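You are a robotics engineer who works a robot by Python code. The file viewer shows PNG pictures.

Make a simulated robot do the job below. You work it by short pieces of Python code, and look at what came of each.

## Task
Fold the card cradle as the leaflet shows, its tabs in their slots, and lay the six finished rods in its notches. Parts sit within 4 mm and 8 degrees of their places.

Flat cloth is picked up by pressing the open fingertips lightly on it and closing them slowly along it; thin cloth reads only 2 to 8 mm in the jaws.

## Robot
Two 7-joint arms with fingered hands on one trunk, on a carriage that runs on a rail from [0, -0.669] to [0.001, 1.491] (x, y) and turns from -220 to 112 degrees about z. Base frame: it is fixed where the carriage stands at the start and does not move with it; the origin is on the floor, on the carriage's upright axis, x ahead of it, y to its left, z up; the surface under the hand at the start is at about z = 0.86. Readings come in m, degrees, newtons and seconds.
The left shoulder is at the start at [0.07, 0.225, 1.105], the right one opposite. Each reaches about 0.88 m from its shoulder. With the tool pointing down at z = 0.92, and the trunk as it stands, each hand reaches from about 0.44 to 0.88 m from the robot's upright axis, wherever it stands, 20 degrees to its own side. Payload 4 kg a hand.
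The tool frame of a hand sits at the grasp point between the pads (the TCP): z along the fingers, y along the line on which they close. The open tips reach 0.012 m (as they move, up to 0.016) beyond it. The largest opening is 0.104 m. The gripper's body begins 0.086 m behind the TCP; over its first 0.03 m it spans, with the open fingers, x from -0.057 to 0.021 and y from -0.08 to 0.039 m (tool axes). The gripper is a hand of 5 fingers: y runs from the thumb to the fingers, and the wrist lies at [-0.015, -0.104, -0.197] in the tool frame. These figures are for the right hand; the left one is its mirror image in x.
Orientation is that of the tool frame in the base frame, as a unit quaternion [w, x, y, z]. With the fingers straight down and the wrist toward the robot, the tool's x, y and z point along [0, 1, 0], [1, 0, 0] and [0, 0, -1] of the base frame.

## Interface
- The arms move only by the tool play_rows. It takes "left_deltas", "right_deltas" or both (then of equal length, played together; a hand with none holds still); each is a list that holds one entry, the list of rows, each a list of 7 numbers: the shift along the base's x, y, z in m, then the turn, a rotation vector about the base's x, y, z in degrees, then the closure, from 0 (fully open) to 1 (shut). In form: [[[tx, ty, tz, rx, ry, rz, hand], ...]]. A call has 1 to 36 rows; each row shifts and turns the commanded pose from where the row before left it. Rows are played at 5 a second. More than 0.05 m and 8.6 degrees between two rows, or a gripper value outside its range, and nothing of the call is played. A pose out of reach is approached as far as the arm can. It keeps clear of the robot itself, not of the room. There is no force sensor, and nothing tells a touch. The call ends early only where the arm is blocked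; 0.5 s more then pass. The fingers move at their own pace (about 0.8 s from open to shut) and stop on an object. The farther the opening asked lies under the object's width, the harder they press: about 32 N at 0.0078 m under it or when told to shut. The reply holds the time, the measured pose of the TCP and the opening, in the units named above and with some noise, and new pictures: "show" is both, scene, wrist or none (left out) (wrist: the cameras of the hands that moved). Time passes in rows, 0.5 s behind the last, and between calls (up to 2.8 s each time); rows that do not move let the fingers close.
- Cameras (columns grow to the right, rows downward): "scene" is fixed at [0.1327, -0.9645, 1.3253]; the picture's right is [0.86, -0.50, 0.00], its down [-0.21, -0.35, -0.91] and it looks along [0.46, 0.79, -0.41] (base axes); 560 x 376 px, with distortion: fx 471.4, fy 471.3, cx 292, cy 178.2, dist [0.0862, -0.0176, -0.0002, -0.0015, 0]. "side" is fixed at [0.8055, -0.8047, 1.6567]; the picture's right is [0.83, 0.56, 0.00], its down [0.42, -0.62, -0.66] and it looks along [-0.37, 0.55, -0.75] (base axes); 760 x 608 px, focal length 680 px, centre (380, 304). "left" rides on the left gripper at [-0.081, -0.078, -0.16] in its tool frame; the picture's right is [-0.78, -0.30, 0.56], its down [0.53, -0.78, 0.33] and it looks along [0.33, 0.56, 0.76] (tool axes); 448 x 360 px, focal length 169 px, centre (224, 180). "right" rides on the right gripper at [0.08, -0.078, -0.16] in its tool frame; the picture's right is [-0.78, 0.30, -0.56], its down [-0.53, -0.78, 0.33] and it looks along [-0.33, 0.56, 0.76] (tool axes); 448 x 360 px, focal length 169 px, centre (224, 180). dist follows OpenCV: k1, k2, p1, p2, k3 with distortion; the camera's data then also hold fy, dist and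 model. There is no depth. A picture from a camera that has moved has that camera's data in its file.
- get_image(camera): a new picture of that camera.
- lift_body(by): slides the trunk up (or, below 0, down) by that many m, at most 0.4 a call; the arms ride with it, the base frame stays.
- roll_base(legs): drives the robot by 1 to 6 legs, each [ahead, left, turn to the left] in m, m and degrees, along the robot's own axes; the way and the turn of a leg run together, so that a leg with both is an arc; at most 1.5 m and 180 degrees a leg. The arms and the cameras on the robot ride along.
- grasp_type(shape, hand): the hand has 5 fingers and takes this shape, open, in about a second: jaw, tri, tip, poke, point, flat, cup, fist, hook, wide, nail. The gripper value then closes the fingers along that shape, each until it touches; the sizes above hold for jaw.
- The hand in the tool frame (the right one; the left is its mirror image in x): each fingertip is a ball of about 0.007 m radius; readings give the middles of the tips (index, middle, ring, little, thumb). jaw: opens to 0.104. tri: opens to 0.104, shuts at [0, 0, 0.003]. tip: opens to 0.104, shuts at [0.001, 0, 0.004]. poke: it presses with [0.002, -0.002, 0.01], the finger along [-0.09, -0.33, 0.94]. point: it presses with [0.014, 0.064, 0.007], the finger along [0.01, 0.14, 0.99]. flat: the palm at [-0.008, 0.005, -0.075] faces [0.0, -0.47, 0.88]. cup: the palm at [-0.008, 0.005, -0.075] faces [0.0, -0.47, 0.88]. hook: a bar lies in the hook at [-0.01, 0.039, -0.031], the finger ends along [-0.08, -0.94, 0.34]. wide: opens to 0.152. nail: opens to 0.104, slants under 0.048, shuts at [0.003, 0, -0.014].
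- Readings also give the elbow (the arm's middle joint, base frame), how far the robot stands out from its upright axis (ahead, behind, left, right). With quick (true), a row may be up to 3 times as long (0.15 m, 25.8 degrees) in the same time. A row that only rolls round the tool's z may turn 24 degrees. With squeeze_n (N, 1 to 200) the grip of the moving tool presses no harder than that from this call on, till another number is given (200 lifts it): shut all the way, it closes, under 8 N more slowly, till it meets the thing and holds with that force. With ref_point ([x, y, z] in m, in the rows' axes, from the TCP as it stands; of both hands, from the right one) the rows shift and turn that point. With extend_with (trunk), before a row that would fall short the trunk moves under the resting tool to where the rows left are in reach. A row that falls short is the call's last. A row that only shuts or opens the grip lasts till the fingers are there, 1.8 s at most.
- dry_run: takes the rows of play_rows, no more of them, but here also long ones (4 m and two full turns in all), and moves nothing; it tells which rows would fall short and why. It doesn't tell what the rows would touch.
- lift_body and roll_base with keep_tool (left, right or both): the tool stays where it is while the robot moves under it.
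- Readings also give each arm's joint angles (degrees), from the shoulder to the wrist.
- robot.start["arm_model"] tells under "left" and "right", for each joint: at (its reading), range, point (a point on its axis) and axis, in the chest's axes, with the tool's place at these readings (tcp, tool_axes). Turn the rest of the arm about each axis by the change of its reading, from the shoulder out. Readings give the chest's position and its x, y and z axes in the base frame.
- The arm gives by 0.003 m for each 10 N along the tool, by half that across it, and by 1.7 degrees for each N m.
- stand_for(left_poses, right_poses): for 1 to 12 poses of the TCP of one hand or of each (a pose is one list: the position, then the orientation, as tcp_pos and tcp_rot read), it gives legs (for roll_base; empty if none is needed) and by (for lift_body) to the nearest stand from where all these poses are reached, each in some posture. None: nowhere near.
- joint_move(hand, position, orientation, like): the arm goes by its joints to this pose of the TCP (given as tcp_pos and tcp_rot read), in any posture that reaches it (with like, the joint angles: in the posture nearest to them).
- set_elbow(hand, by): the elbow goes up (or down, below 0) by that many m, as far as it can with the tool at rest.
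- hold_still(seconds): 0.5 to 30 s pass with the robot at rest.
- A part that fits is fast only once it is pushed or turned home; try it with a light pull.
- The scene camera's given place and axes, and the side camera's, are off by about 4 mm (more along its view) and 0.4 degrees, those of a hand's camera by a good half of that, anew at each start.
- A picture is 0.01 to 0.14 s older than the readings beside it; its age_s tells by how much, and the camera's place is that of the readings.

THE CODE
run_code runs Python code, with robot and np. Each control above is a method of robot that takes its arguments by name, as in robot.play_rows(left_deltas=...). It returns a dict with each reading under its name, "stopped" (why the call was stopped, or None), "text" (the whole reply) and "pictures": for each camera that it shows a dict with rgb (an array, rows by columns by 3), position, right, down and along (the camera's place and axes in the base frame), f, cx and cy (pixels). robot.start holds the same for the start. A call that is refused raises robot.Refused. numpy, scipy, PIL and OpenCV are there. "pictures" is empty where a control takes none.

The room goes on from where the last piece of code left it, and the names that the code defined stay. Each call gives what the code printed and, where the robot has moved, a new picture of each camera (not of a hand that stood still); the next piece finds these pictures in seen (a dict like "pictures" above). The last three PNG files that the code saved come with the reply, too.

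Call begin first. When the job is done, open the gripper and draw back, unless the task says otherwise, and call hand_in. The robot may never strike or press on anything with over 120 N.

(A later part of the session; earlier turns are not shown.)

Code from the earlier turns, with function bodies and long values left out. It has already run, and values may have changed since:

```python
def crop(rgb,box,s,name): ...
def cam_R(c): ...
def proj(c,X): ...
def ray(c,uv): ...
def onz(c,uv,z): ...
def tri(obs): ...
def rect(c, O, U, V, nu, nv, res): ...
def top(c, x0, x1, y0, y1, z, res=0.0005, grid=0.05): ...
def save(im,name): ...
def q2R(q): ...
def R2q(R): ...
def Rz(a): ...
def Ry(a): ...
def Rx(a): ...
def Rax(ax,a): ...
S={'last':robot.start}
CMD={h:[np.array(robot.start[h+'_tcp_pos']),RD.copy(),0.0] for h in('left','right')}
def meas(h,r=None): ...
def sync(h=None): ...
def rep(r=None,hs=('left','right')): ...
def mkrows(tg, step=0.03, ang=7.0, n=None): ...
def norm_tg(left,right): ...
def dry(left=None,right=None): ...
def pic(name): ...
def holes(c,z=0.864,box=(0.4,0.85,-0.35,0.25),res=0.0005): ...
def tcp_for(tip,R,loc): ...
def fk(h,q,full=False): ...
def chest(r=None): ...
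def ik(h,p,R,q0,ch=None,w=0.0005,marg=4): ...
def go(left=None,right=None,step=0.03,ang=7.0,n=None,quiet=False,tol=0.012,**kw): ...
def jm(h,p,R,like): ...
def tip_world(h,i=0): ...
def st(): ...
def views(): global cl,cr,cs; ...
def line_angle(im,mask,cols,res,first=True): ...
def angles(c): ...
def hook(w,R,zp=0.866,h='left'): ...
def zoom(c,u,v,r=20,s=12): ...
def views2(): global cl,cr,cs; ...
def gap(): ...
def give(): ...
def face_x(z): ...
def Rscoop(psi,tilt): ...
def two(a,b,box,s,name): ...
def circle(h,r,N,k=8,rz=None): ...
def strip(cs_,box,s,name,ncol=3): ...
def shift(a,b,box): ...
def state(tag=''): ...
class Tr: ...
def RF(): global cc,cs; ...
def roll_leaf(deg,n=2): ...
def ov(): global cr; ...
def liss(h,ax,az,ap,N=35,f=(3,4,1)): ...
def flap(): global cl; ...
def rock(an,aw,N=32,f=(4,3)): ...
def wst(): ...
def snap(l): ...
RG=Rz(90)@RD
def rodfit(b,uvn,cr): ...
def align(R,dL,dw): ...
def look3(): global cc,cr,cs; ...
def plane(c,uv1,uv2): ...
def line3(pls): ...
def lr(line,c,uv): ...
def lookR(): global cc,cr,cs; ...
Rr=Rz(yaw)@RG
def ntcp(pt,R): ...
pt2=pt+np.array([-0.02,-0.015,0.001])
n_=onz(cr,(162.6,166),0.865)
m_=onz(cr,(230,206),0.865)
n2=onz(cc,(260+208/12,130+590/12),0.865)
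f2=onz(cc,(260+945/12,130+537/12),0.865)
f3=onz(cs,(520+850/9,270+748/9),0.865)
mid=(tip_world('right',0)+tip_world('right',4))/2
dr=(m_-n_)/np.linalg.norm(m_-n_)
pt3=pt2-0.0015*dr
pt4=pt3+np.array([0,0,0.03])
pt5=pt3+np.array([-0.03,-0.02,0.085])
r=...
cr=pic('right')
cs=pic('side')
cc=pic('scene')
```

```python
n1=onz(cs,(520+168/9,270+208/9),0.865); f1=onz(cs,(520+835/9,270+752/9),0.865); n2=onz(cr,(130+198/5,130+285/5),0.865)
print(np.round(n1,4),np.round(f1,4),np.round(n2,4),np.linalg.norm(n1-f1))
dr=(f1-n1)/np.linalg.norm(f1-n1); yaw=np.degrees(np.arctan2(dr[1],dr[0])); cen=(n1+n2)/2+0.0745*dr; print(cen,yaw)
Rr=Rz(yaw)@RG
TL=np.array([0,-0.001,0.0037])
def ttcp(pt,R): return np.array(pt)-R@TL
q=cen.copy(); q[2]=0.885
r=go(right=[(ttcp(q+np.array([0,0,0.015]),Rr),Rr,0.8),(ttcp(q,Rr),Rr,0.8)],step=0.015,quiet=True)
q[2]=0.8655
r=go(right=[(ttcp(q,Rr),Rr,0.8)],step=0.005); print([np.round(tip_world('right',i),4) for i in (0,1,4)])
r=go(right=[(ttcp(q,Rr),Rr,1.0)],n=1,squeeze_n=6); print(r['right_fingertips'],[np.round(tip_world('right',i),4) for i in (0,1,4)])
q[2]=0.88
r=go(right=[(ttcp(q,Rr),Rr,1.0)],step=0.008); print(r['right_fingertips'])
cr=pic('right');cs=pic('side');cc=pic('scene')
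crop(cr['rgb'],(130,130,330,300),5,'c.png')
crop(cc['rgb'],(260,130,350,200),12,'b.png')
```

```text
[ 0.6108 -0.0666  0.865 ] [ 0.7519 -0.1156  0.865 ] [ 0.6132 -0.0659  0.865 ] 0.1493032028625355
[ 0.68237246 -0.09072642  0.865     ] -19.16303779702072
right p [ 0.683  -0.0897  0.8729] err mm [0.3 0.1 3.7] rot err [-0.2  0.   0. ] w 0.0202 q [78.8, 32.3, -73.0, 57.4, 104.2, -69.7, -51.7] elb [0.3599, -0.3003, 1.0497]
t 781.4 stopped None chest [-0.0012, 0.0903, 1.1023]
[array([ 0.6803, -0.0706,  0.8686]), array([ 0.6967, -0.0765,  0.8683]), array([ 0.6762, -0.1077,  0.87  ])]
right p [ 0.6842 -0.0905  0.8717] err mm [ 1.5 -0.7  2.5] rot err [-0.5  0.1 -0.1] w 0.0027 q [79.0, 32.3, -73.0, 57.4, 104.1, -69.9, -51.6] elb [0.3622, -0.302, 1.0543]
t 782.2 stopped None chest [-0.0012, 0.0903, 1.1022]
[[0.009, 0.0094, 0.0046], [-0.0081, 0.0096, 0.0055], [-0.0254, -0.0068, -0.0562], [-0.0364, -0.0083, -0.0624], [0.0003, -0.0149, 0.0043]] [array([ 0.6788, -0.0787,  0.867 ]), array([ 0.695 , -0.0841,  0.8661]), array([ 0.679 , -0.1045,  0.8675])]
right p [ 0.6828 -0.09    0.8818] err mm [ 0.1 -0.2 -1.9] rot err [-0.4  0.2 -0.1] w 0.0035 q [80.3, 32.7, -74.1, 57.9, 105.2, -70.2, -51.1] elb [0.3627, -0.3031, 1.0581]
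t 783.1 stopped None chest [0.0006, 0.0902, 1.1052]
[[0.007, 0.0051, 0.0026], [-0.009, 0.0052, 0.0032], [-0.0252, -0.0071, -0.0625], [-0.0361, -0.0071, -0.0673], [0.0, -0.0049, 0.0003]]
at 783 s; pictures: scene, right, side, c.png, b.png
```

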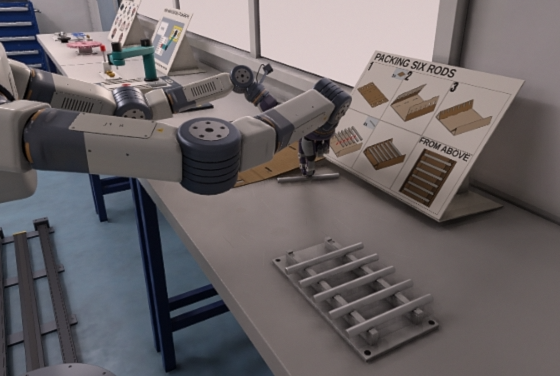

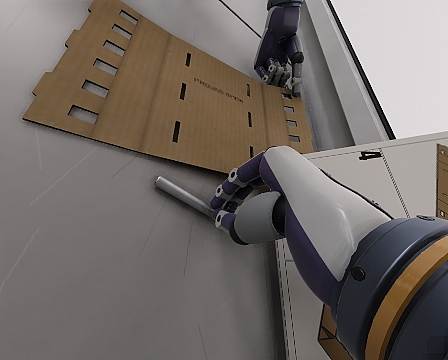

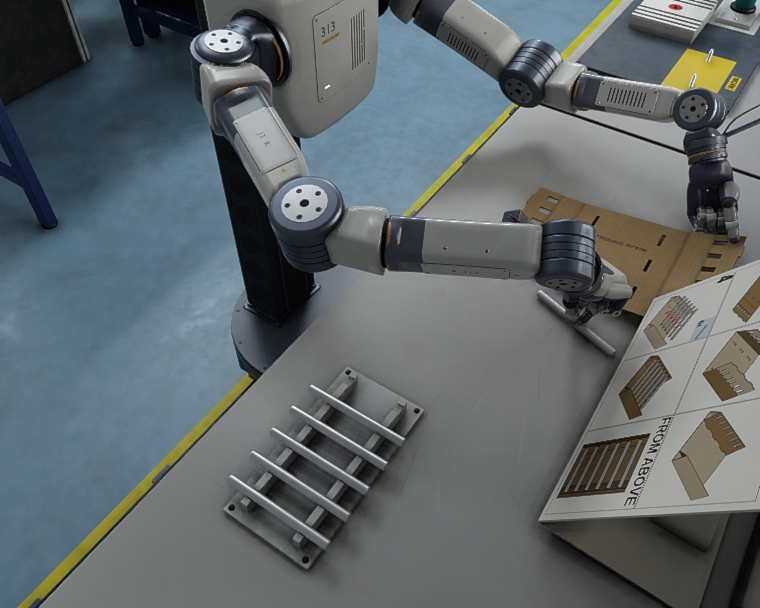

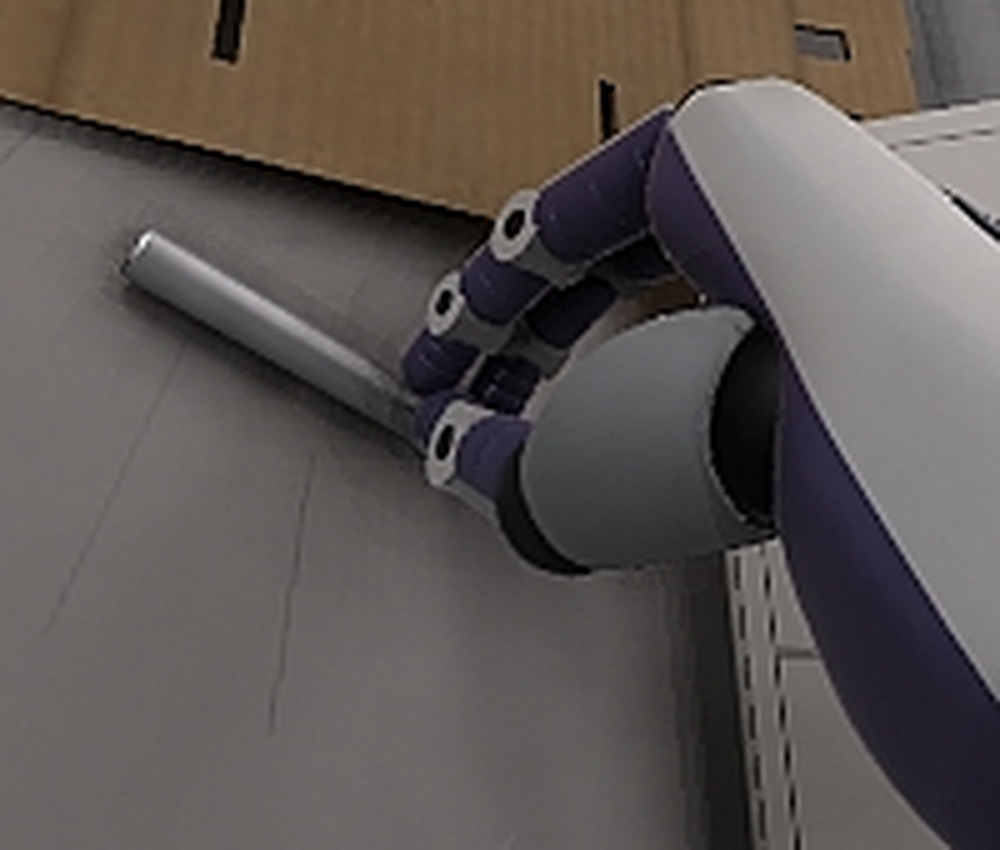

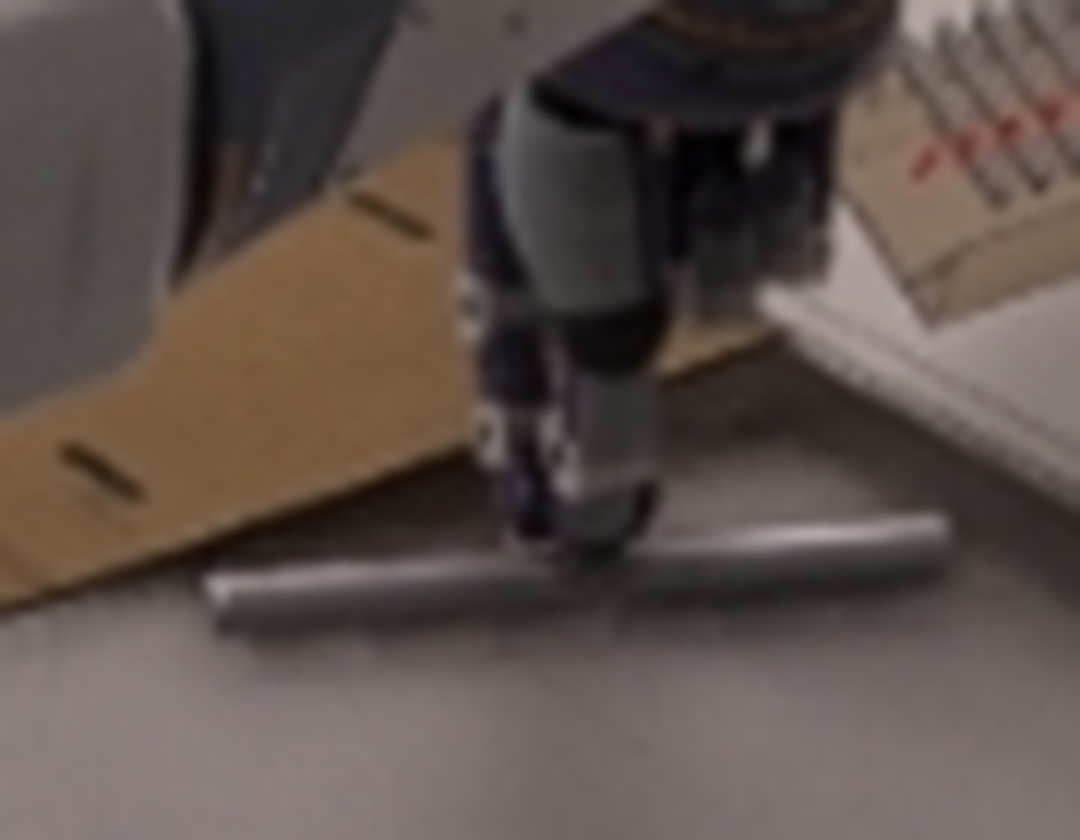

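```python
r=go(right=[(ttcp(q+np.array([0,0,0.01]),Rr),Rr,1.0),(ntcp(pt5,Rr),Rr,1.0)],step=0.02,quiet=True)
r=robot.grasp_type(shape='nail',hand='right'); S['last']=r; CMD['right'][2]=0.0
r=go(right=[(ntcp(pt5,Rr),Rr,0.81)],n=1,quiet=True,squeeze_n=5)
def nailpick(cen,Rr,lift=0.018):
    q=cen.copy(); q[2]=0.88
    r=go(right=[(ntcp(q+np.array([0,0,0.015]),Rr),Rr,0.81),(ntcp(q,Rr),Rr,0.81)],step=0.015,quiet=True)
    q[2]=0.8645
    r=go(right=[(ntcp(q,Rr),Rr,0.81)],step=0.005,quiet=True); print([np.round(tip_world('right',i),4) for i in (0,4)])
    r=go(right=[(ntcp(q,Rr),Rr,1.0)],n=4,quiet=True,squeeze_n=5); print(r['right_gripper_width'],[np.round(tip_world('right',i),4) for i in (0,4)])
    c0=pic('right')
    q[2]+=lift
    r=go(right=[(ntcp(q,Rr),Rr,1.0)],step=0.008,quiet=True); print(r['right_gripper_width'],r['right_fingertips'],[np.round(tip_world('right',i),4) for i in (0,4)])
    return q,c0
q,c0=nailpick(cen-0.003*dr,Rr)
cr=pic('right');cs=pic('side');cc=pic('scene')
two(c0,cr,(140,150,270,270),5,'c.png')
crop(cc['rgb'],(260,130,350,200),12,'b.png')
```

```text
[array([ 0.687 , -0.0747,  0.8646]), array([ 0.6764, -0.1076,  0.8661])]
0.0133 [array([ 0.6853, -0.0779,  0.8664]), array([ 0.6772, -0.0999,  0.8687])]
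0.0106 [[0.0031, 0.0115, -0.015], [-0.0083, -0.0033, -0.0571], [-0.0242, -0.0047, -0.0638], [-0.0376, -0.0059, -0.0688], [0.0029, -0.011, -0.017]] [array([ 0.6859, -0.08  ,  0.8821]), array([ 0.6787, -0.1013,  0.8843])]
at 793 s; pictures: scene, right, side, c.png, b.png
```

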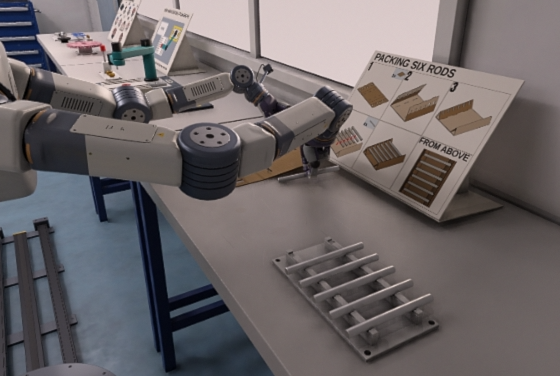

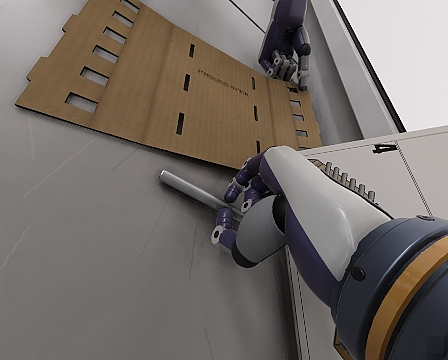

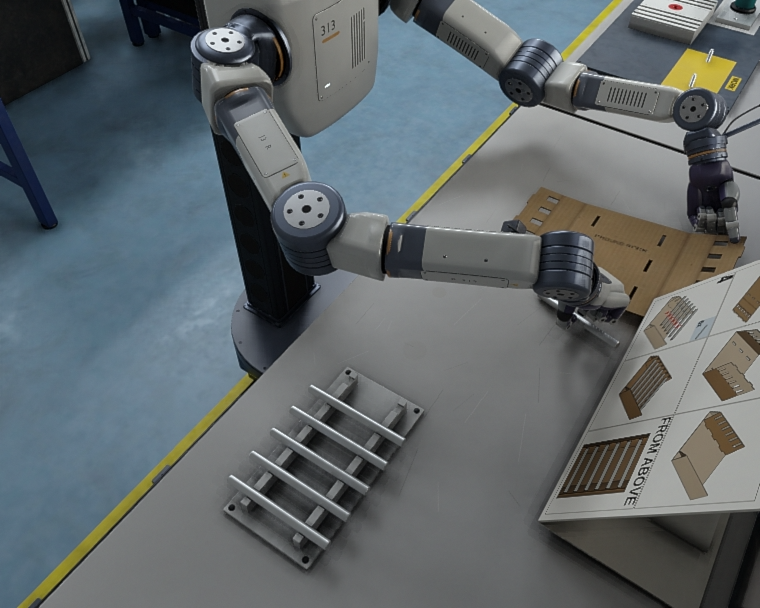

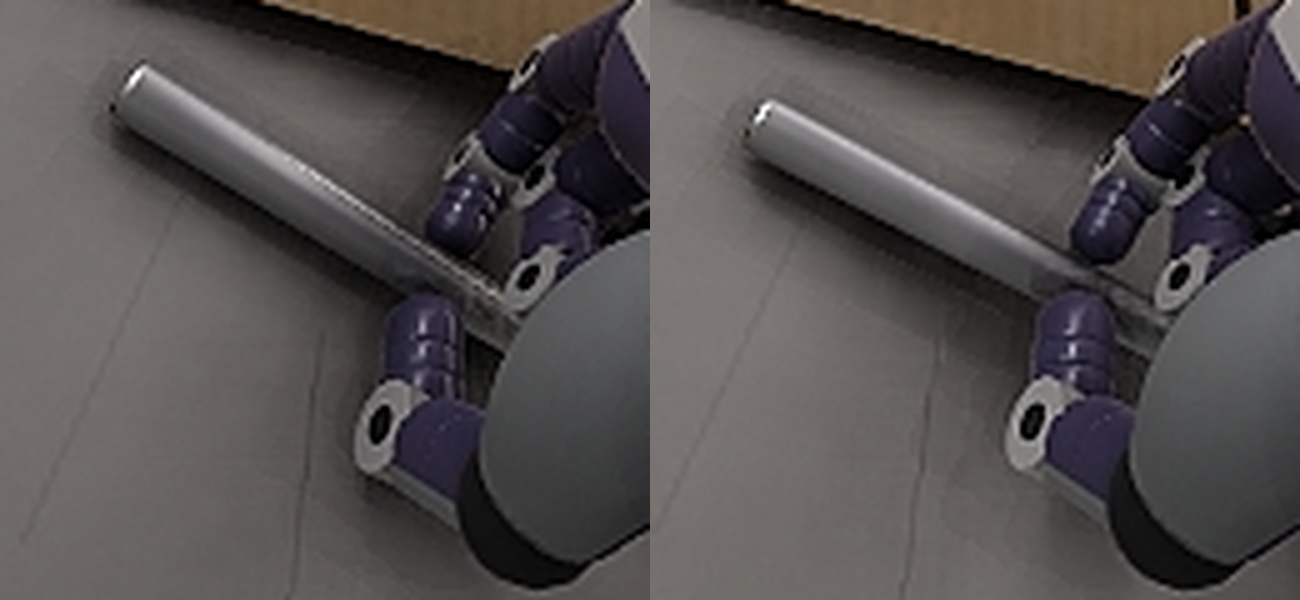

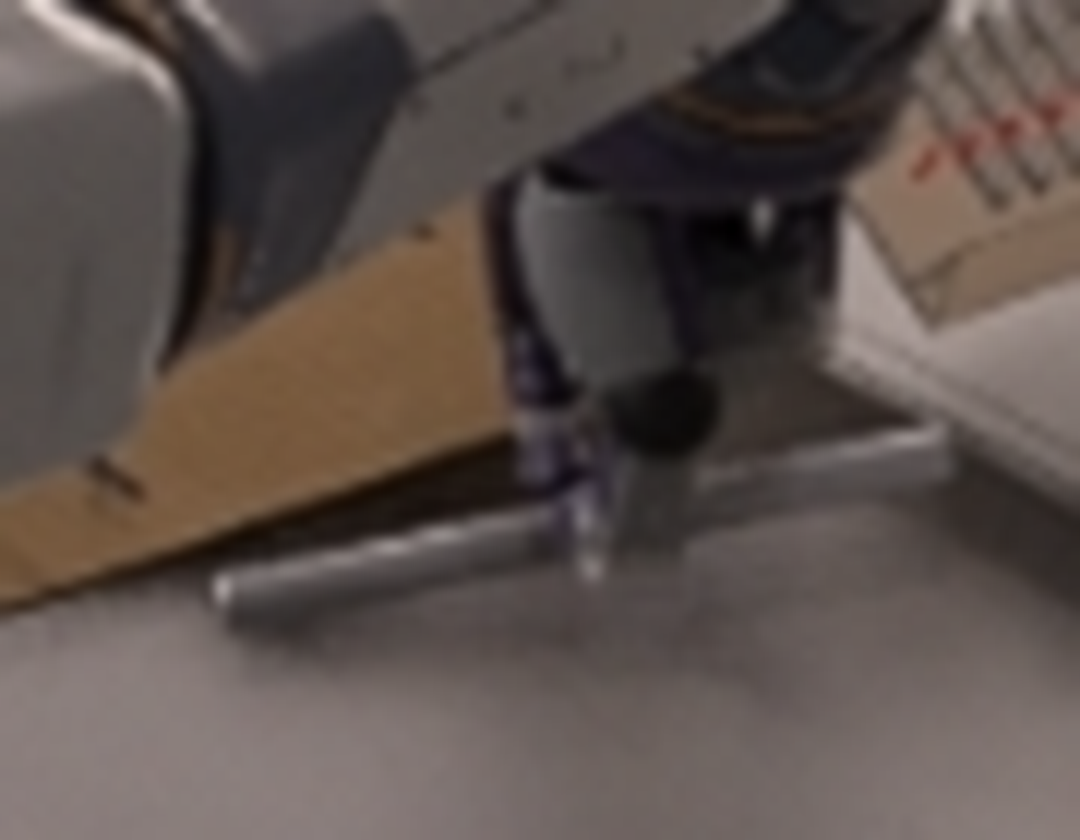

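```python
w1=np.array([0.60,-0.17,0.879]); w2=np.array([0.478,-0.29,0.879])
R1=Rz(-10)@RG
r=go(right=[(ntcp(w1,R1),R1,1.0),(ntcp(w2,RG),RG,1.0)],step=0.02); print(r['right_fingertips'])
cr=pic('right');cs=pic('side');cc=pic('scene')
crop(cr['rgb'],(110,130,330,300),5,'c.png')
crop(cc['rgb'],(200,170,380,290),6,'b.png')
```

```text
right p [ 0.4814 -0.2913  0.8635] err mm [ 0.4 -1.3 -1.2] rot err [-0.1  0.3 -0.1] w 0.0098 q [65.9, 72.6, -67.0, 88.2, 119.2, -81.6, -78.5] elb [0.1804, -0.4562, 1.0638]
t 796.4 stopped None chest [-0.0003, 0.091, 1.1055]
[[0.0038, 0.0124, -0.014], [-0.0083, -0.0033, -0.0571], [-0.0242, -0.0047, -0.0638], [-0.0376, -0.0059, -0.0688], [0.0029, -0.011, -0.017]]
at 796 s; pictures: scene, right, side, c.png, b.png
```

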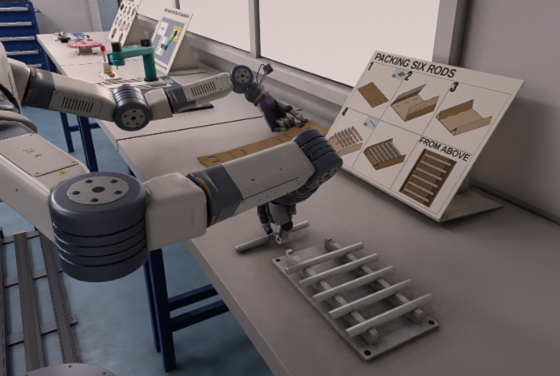

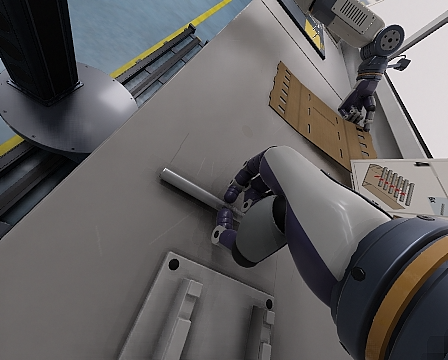

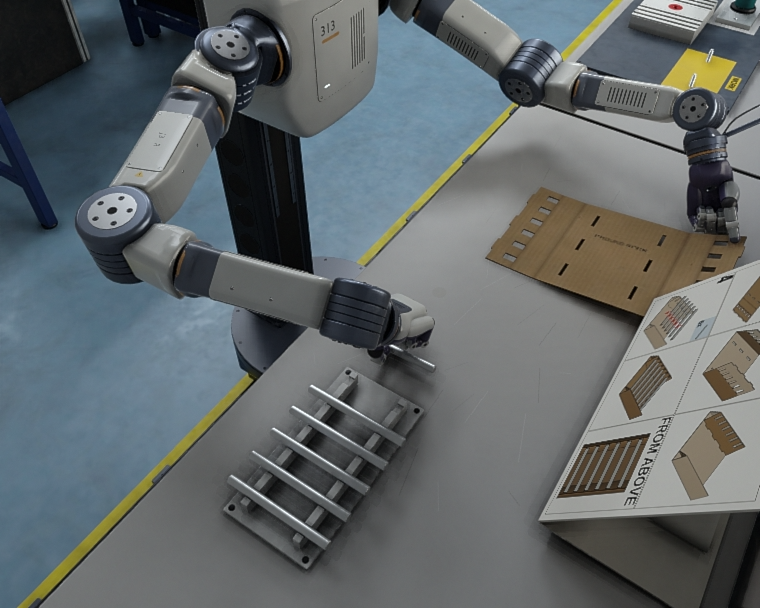

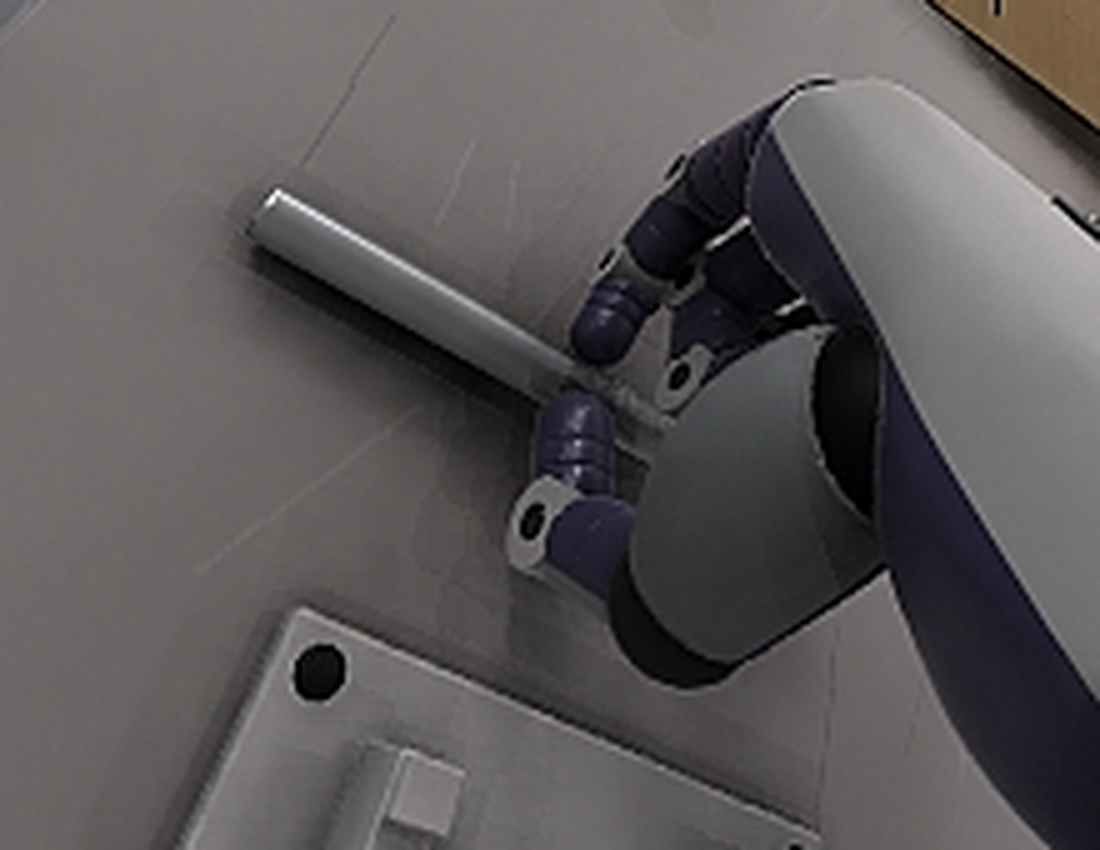

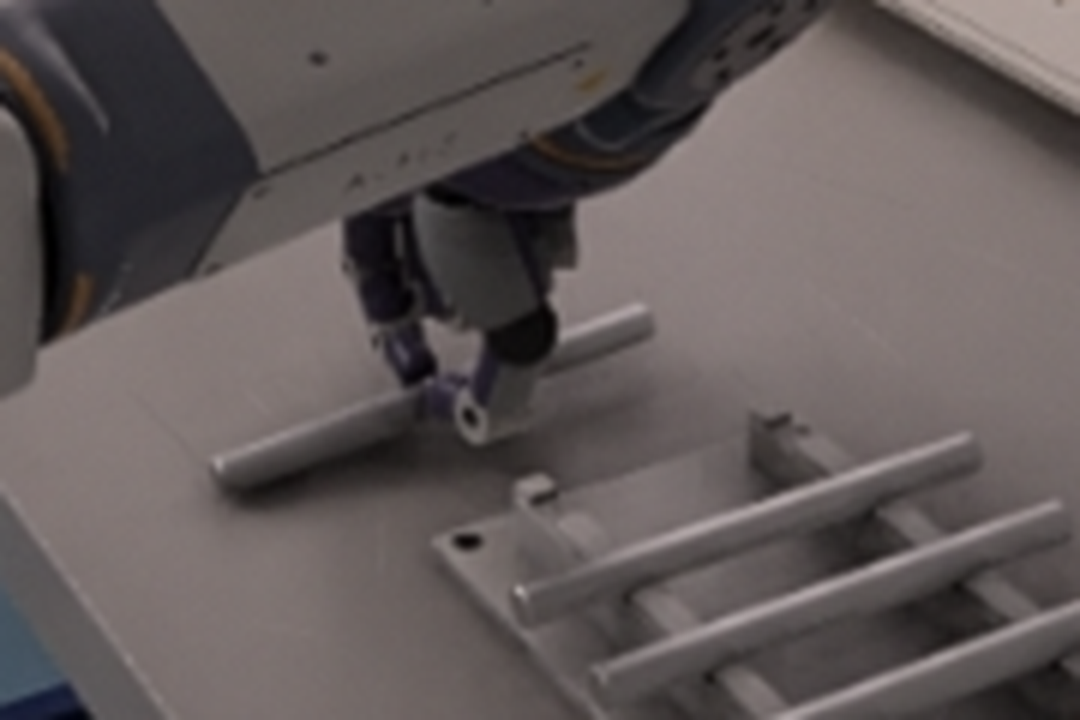

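```python
w3=np.array([0.478,-0.30,0.912])
r=go(right=[(ntcp(w3,RG),RG,1.0)],step=0.008); print(r['right_fingertips'])
cr=pic('right');cs=pic('side');cc=pic('scene')
crop(cr['rgb'],(110,130,330,300),5,'c.png')
crop(cc['rgb'],(200,170,380,290),6,'b.png')
```

```text
right p [ 0.4813 -0.3005  0.8953] err mm [ 0.3 -0.5 -2.4] rot err [-0.1  0.5 -0.1] w 0.0097 q [68.8, 73.0, -64.9, 87.1, 119.7, -86.4, -76.9] elb [0.1816, -0.452, 1.0719]
t 797.8 stopped None chest [-0.0001, 0.0912, 1.1055]
[[0.0038, 0.0124, -0.014], [-0.0083, -0.0033, -0.0571], [-0.0242, -0.0047, -0.0638], [-0.0376, -0.0059, -0.0688], [0.0029, -0.011, -0.017]]
at 798 s; pictures: scene, right, side, c.png, b.png
```

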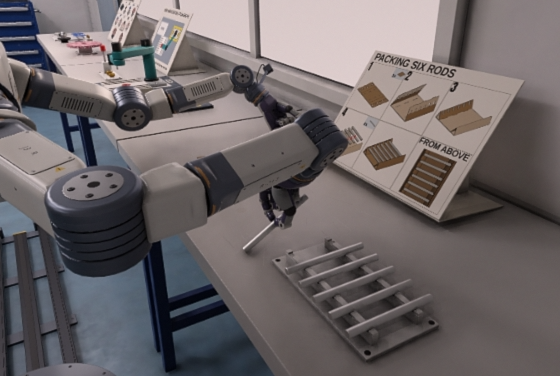

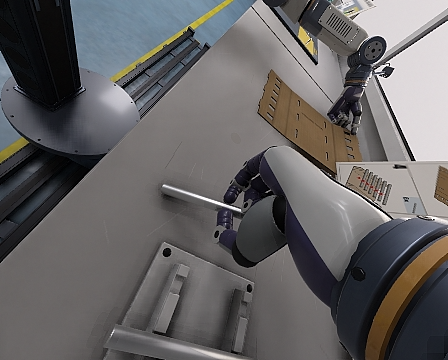

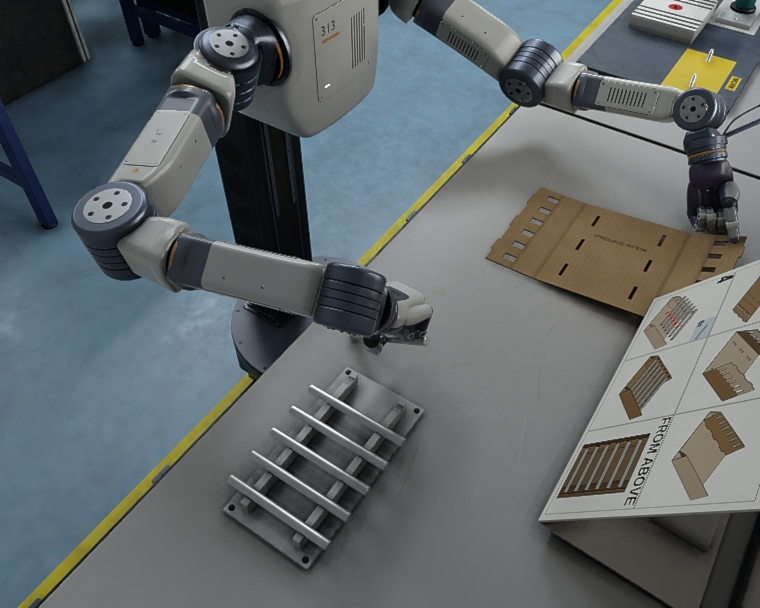

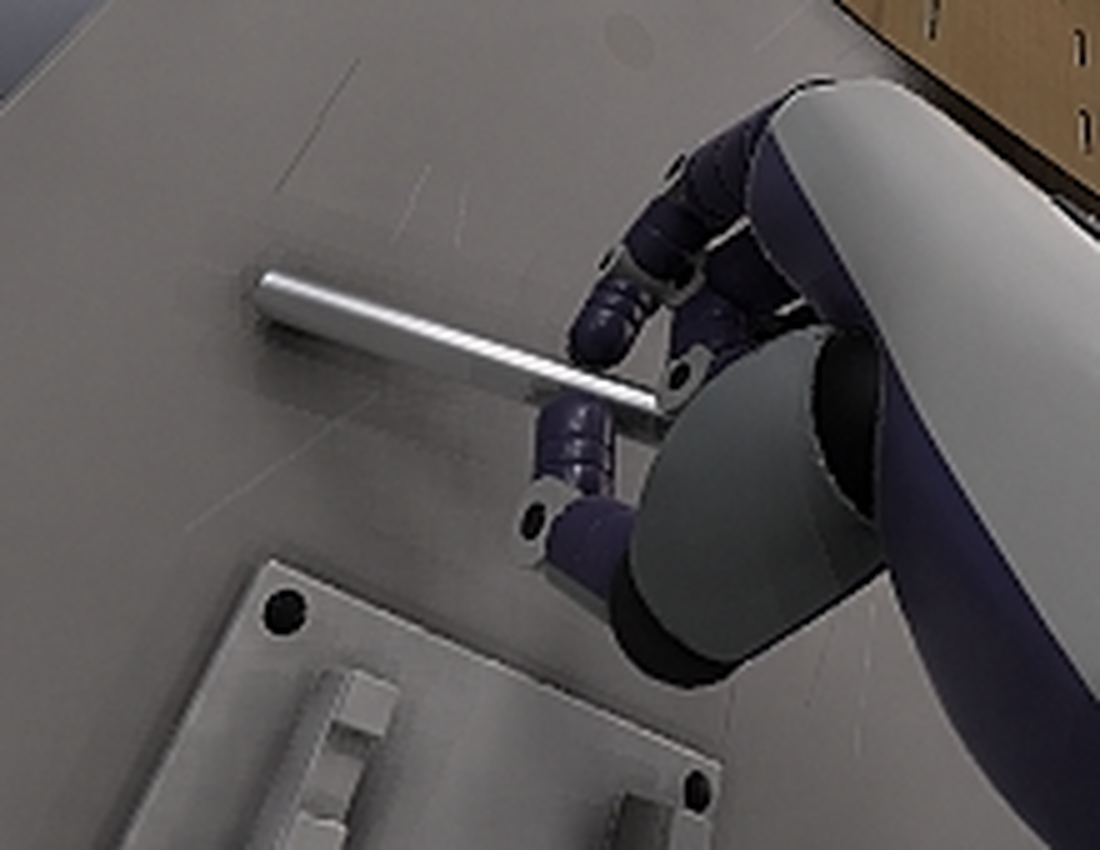

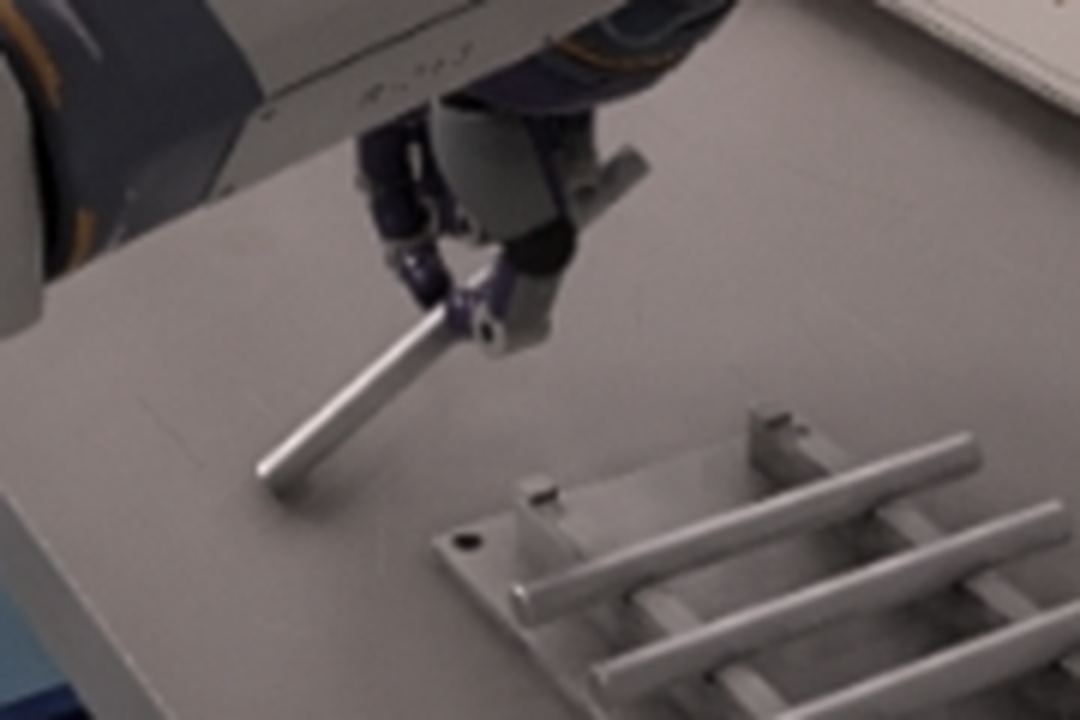

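```python
r=go(right=[(ntcp([0.478,-0.31,0.92],RG),RG,1.0),(ntcp([0.482,-0.380,0.92],RG),RG,1.0)],step=0.012); print(r['right_fingertips'])
r=go(right=[(ntcp([0.492,-0.380,0.912],RG),RG,1.0)],step=0.005); print(r['right_fingertips'])
cr=pic('right');cs=pic('side');cc=pic('scene')
crop(cr['rgb'],(110,130,330,300),5,'c.png')
crop(cc['rgb'],(240,190,400,300),7,'b.png')
```

```text
right p [ 0.4869 -0.3801  0.903 ] err mm [ 1.9 -0.1 -2.7] rot err [ 0.   0.5 -0.1] w 0.009 q [70.3, 72.7, -64.2, 72.3, 119.5, -95.4, -88.3] elb [0.1847, -0.4527, 1.0762]
t 799.8 stopped None chest [-0.0003, 0.0896, 1.1079]
[[0.0041, 0.0107, -0.0132], [-0.0083, -0.0033, -0.0571], [-0.0242, -0.0047, -0.0638], [-0.0376, -0.0059, -0.0688], [0.0036, -0.0107, -0.0155]]
right p [ 0.498 -0.382  0.896] err mm [ 3.  -2.  -1.7] rot err [-0.3  0.1 -0.1] w 0.0089 q [70.1, 70.9, -64.3, 70.1, 118.4, -95.0, -89.4] elb [0.1959, -0.4496, 1.072]
t 800.8 stopped None chest [-0.0002, 0.0897, 1.1079]
[[0.0041, 0.0107, -0.0132], [-0.0083, -0.0033, -0.0571], [-0.0242, -0.0047, -0.0638], [-0.0376, -0.0059, -0.0688], [0.0027, -0.0122, -0.0146]]
at 801 s; pictures: scene, right, side, c.png, b.png
```

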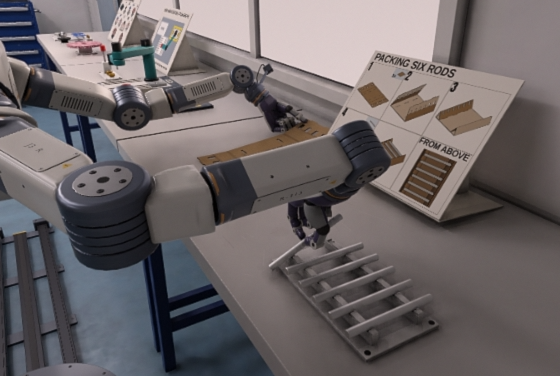

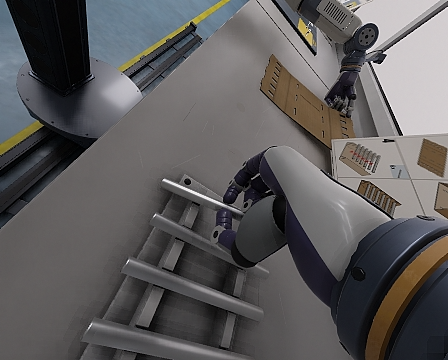

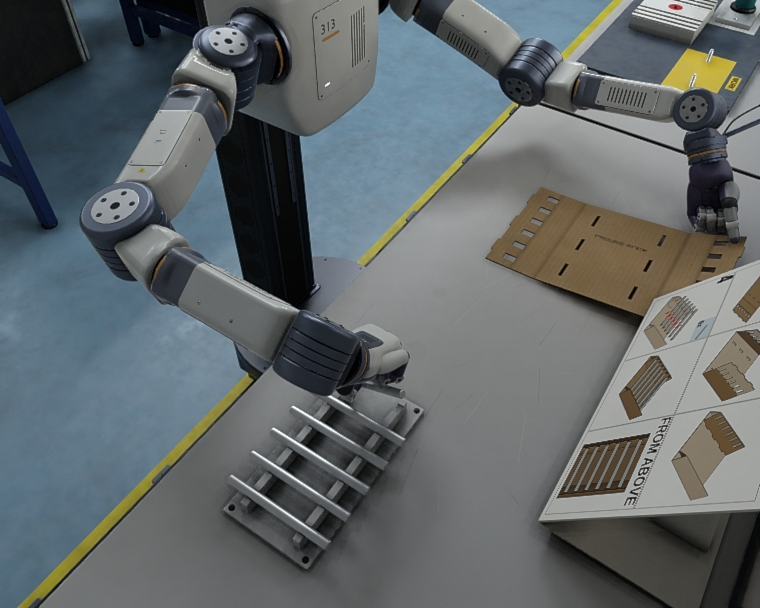

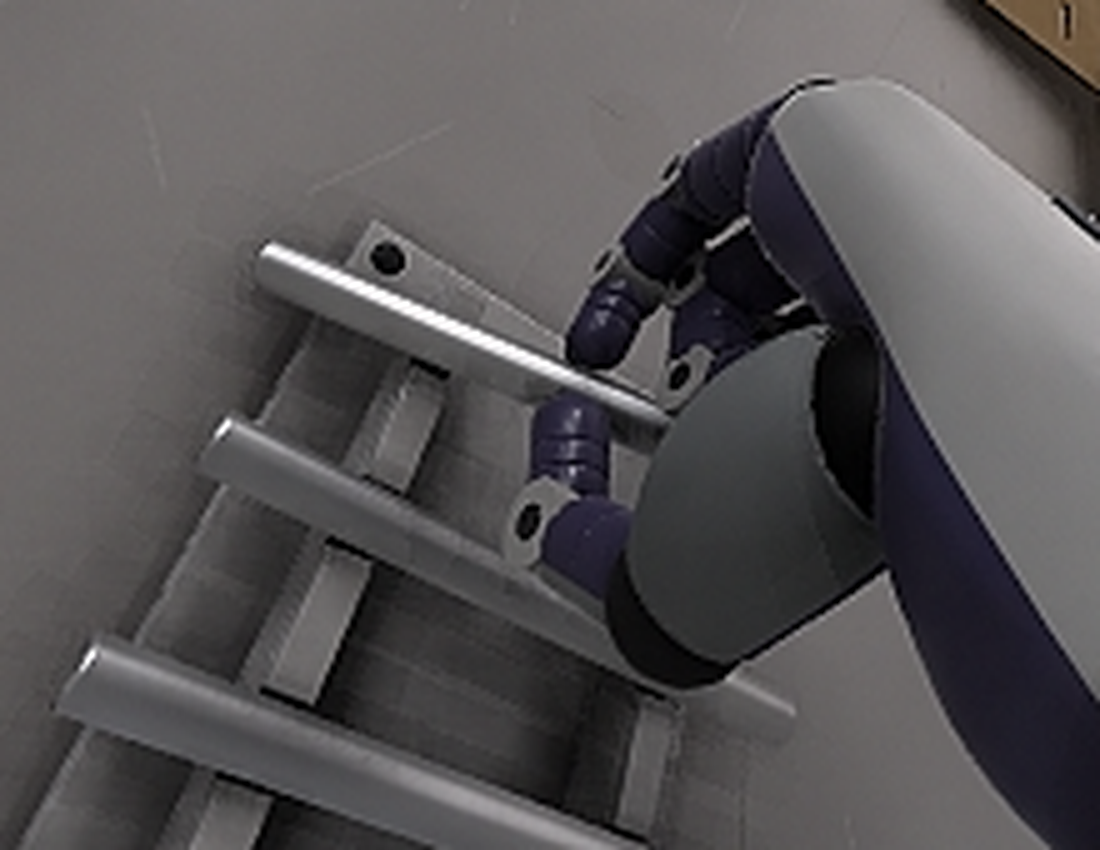

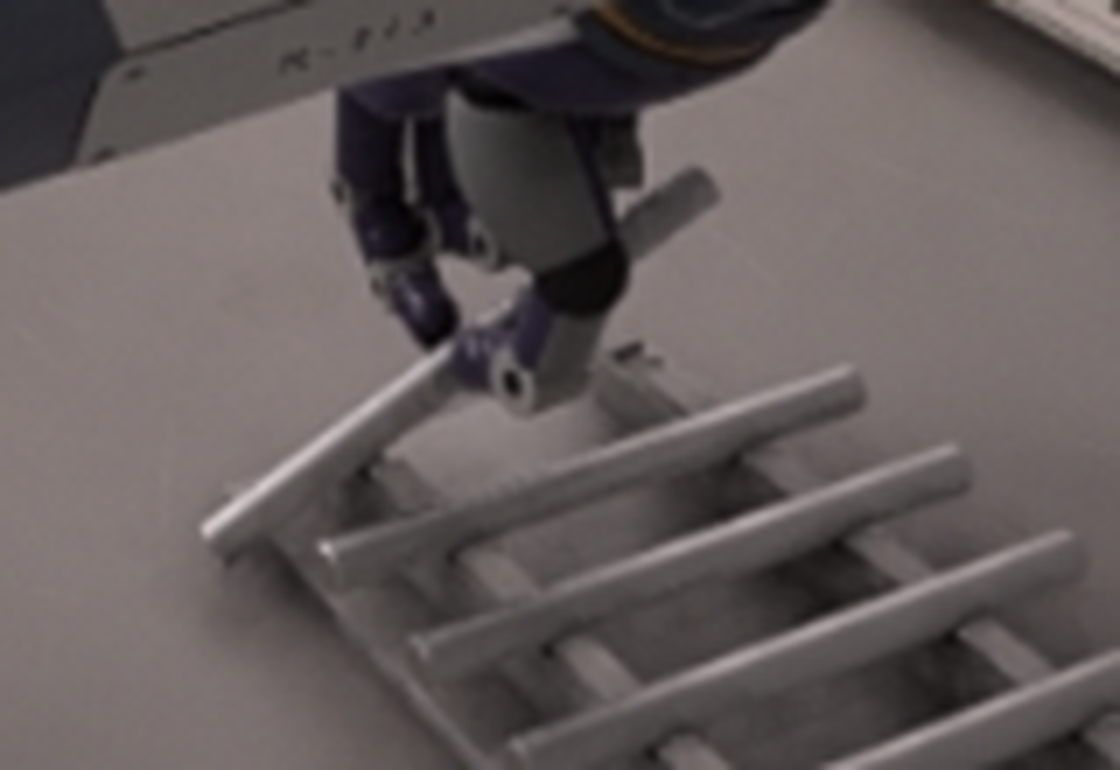

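```python
RT=Rx(-25)@RG
r=go(right=[(ntcp([0.505,-0.3805,0.903],Rx(-8)@RG),Rx(-8)@RG,1.0),(ntcp([0.510,-0.3805,0.895],Rx(-18)@RG),Rx(-18)@RG,1.0),(ntcp([0.510,-0.3805,0.8905],RT),RT,1.0)],step=0.004,ang=3); print(r['right_fingertips'],[np.round(tip_world('right',i),4) for i in (0,4)])
cr=pic('right');cs=pic('side');cc=pic('scene')
crop(cr['rgb'],(110,130,330,300),5,'c.png')
crop(cc['rgb'],(240,190,400,300),7,'b.png')
crop(cs['rgb'],(300,320,460,470),6,'a.png')
```

```text
right p [ 0.5144 -0.3855  0.8787] err mm [1.4 1.  1.2] rot err [-0.2  0.2 -0.2] w 0.0092 q [77.4, 67.7, -73.0, 80.4, 96.0, -92.2, -77.4] elb [0.2143, -0.4402, 1.0781]
t 803.3 stopped None chest [-0.0002, 0.0904, 1.1048]
[[0.0041, 0.0107, -0.0132], [-0.0083, -0.0033, -0.0571], [-0.0242, -0.0047, -0.0638], [-0.0376, -0.0059, -0.0688], [0.0025, -0.0104, -0.0162]] [array([ 0.5104, -0.3702,  0.8861]), array([ 0.512 , -0.388 ,  0.8978])]
at 803 s; pictures: scene, right, side, c.png, b.png, a.png
```

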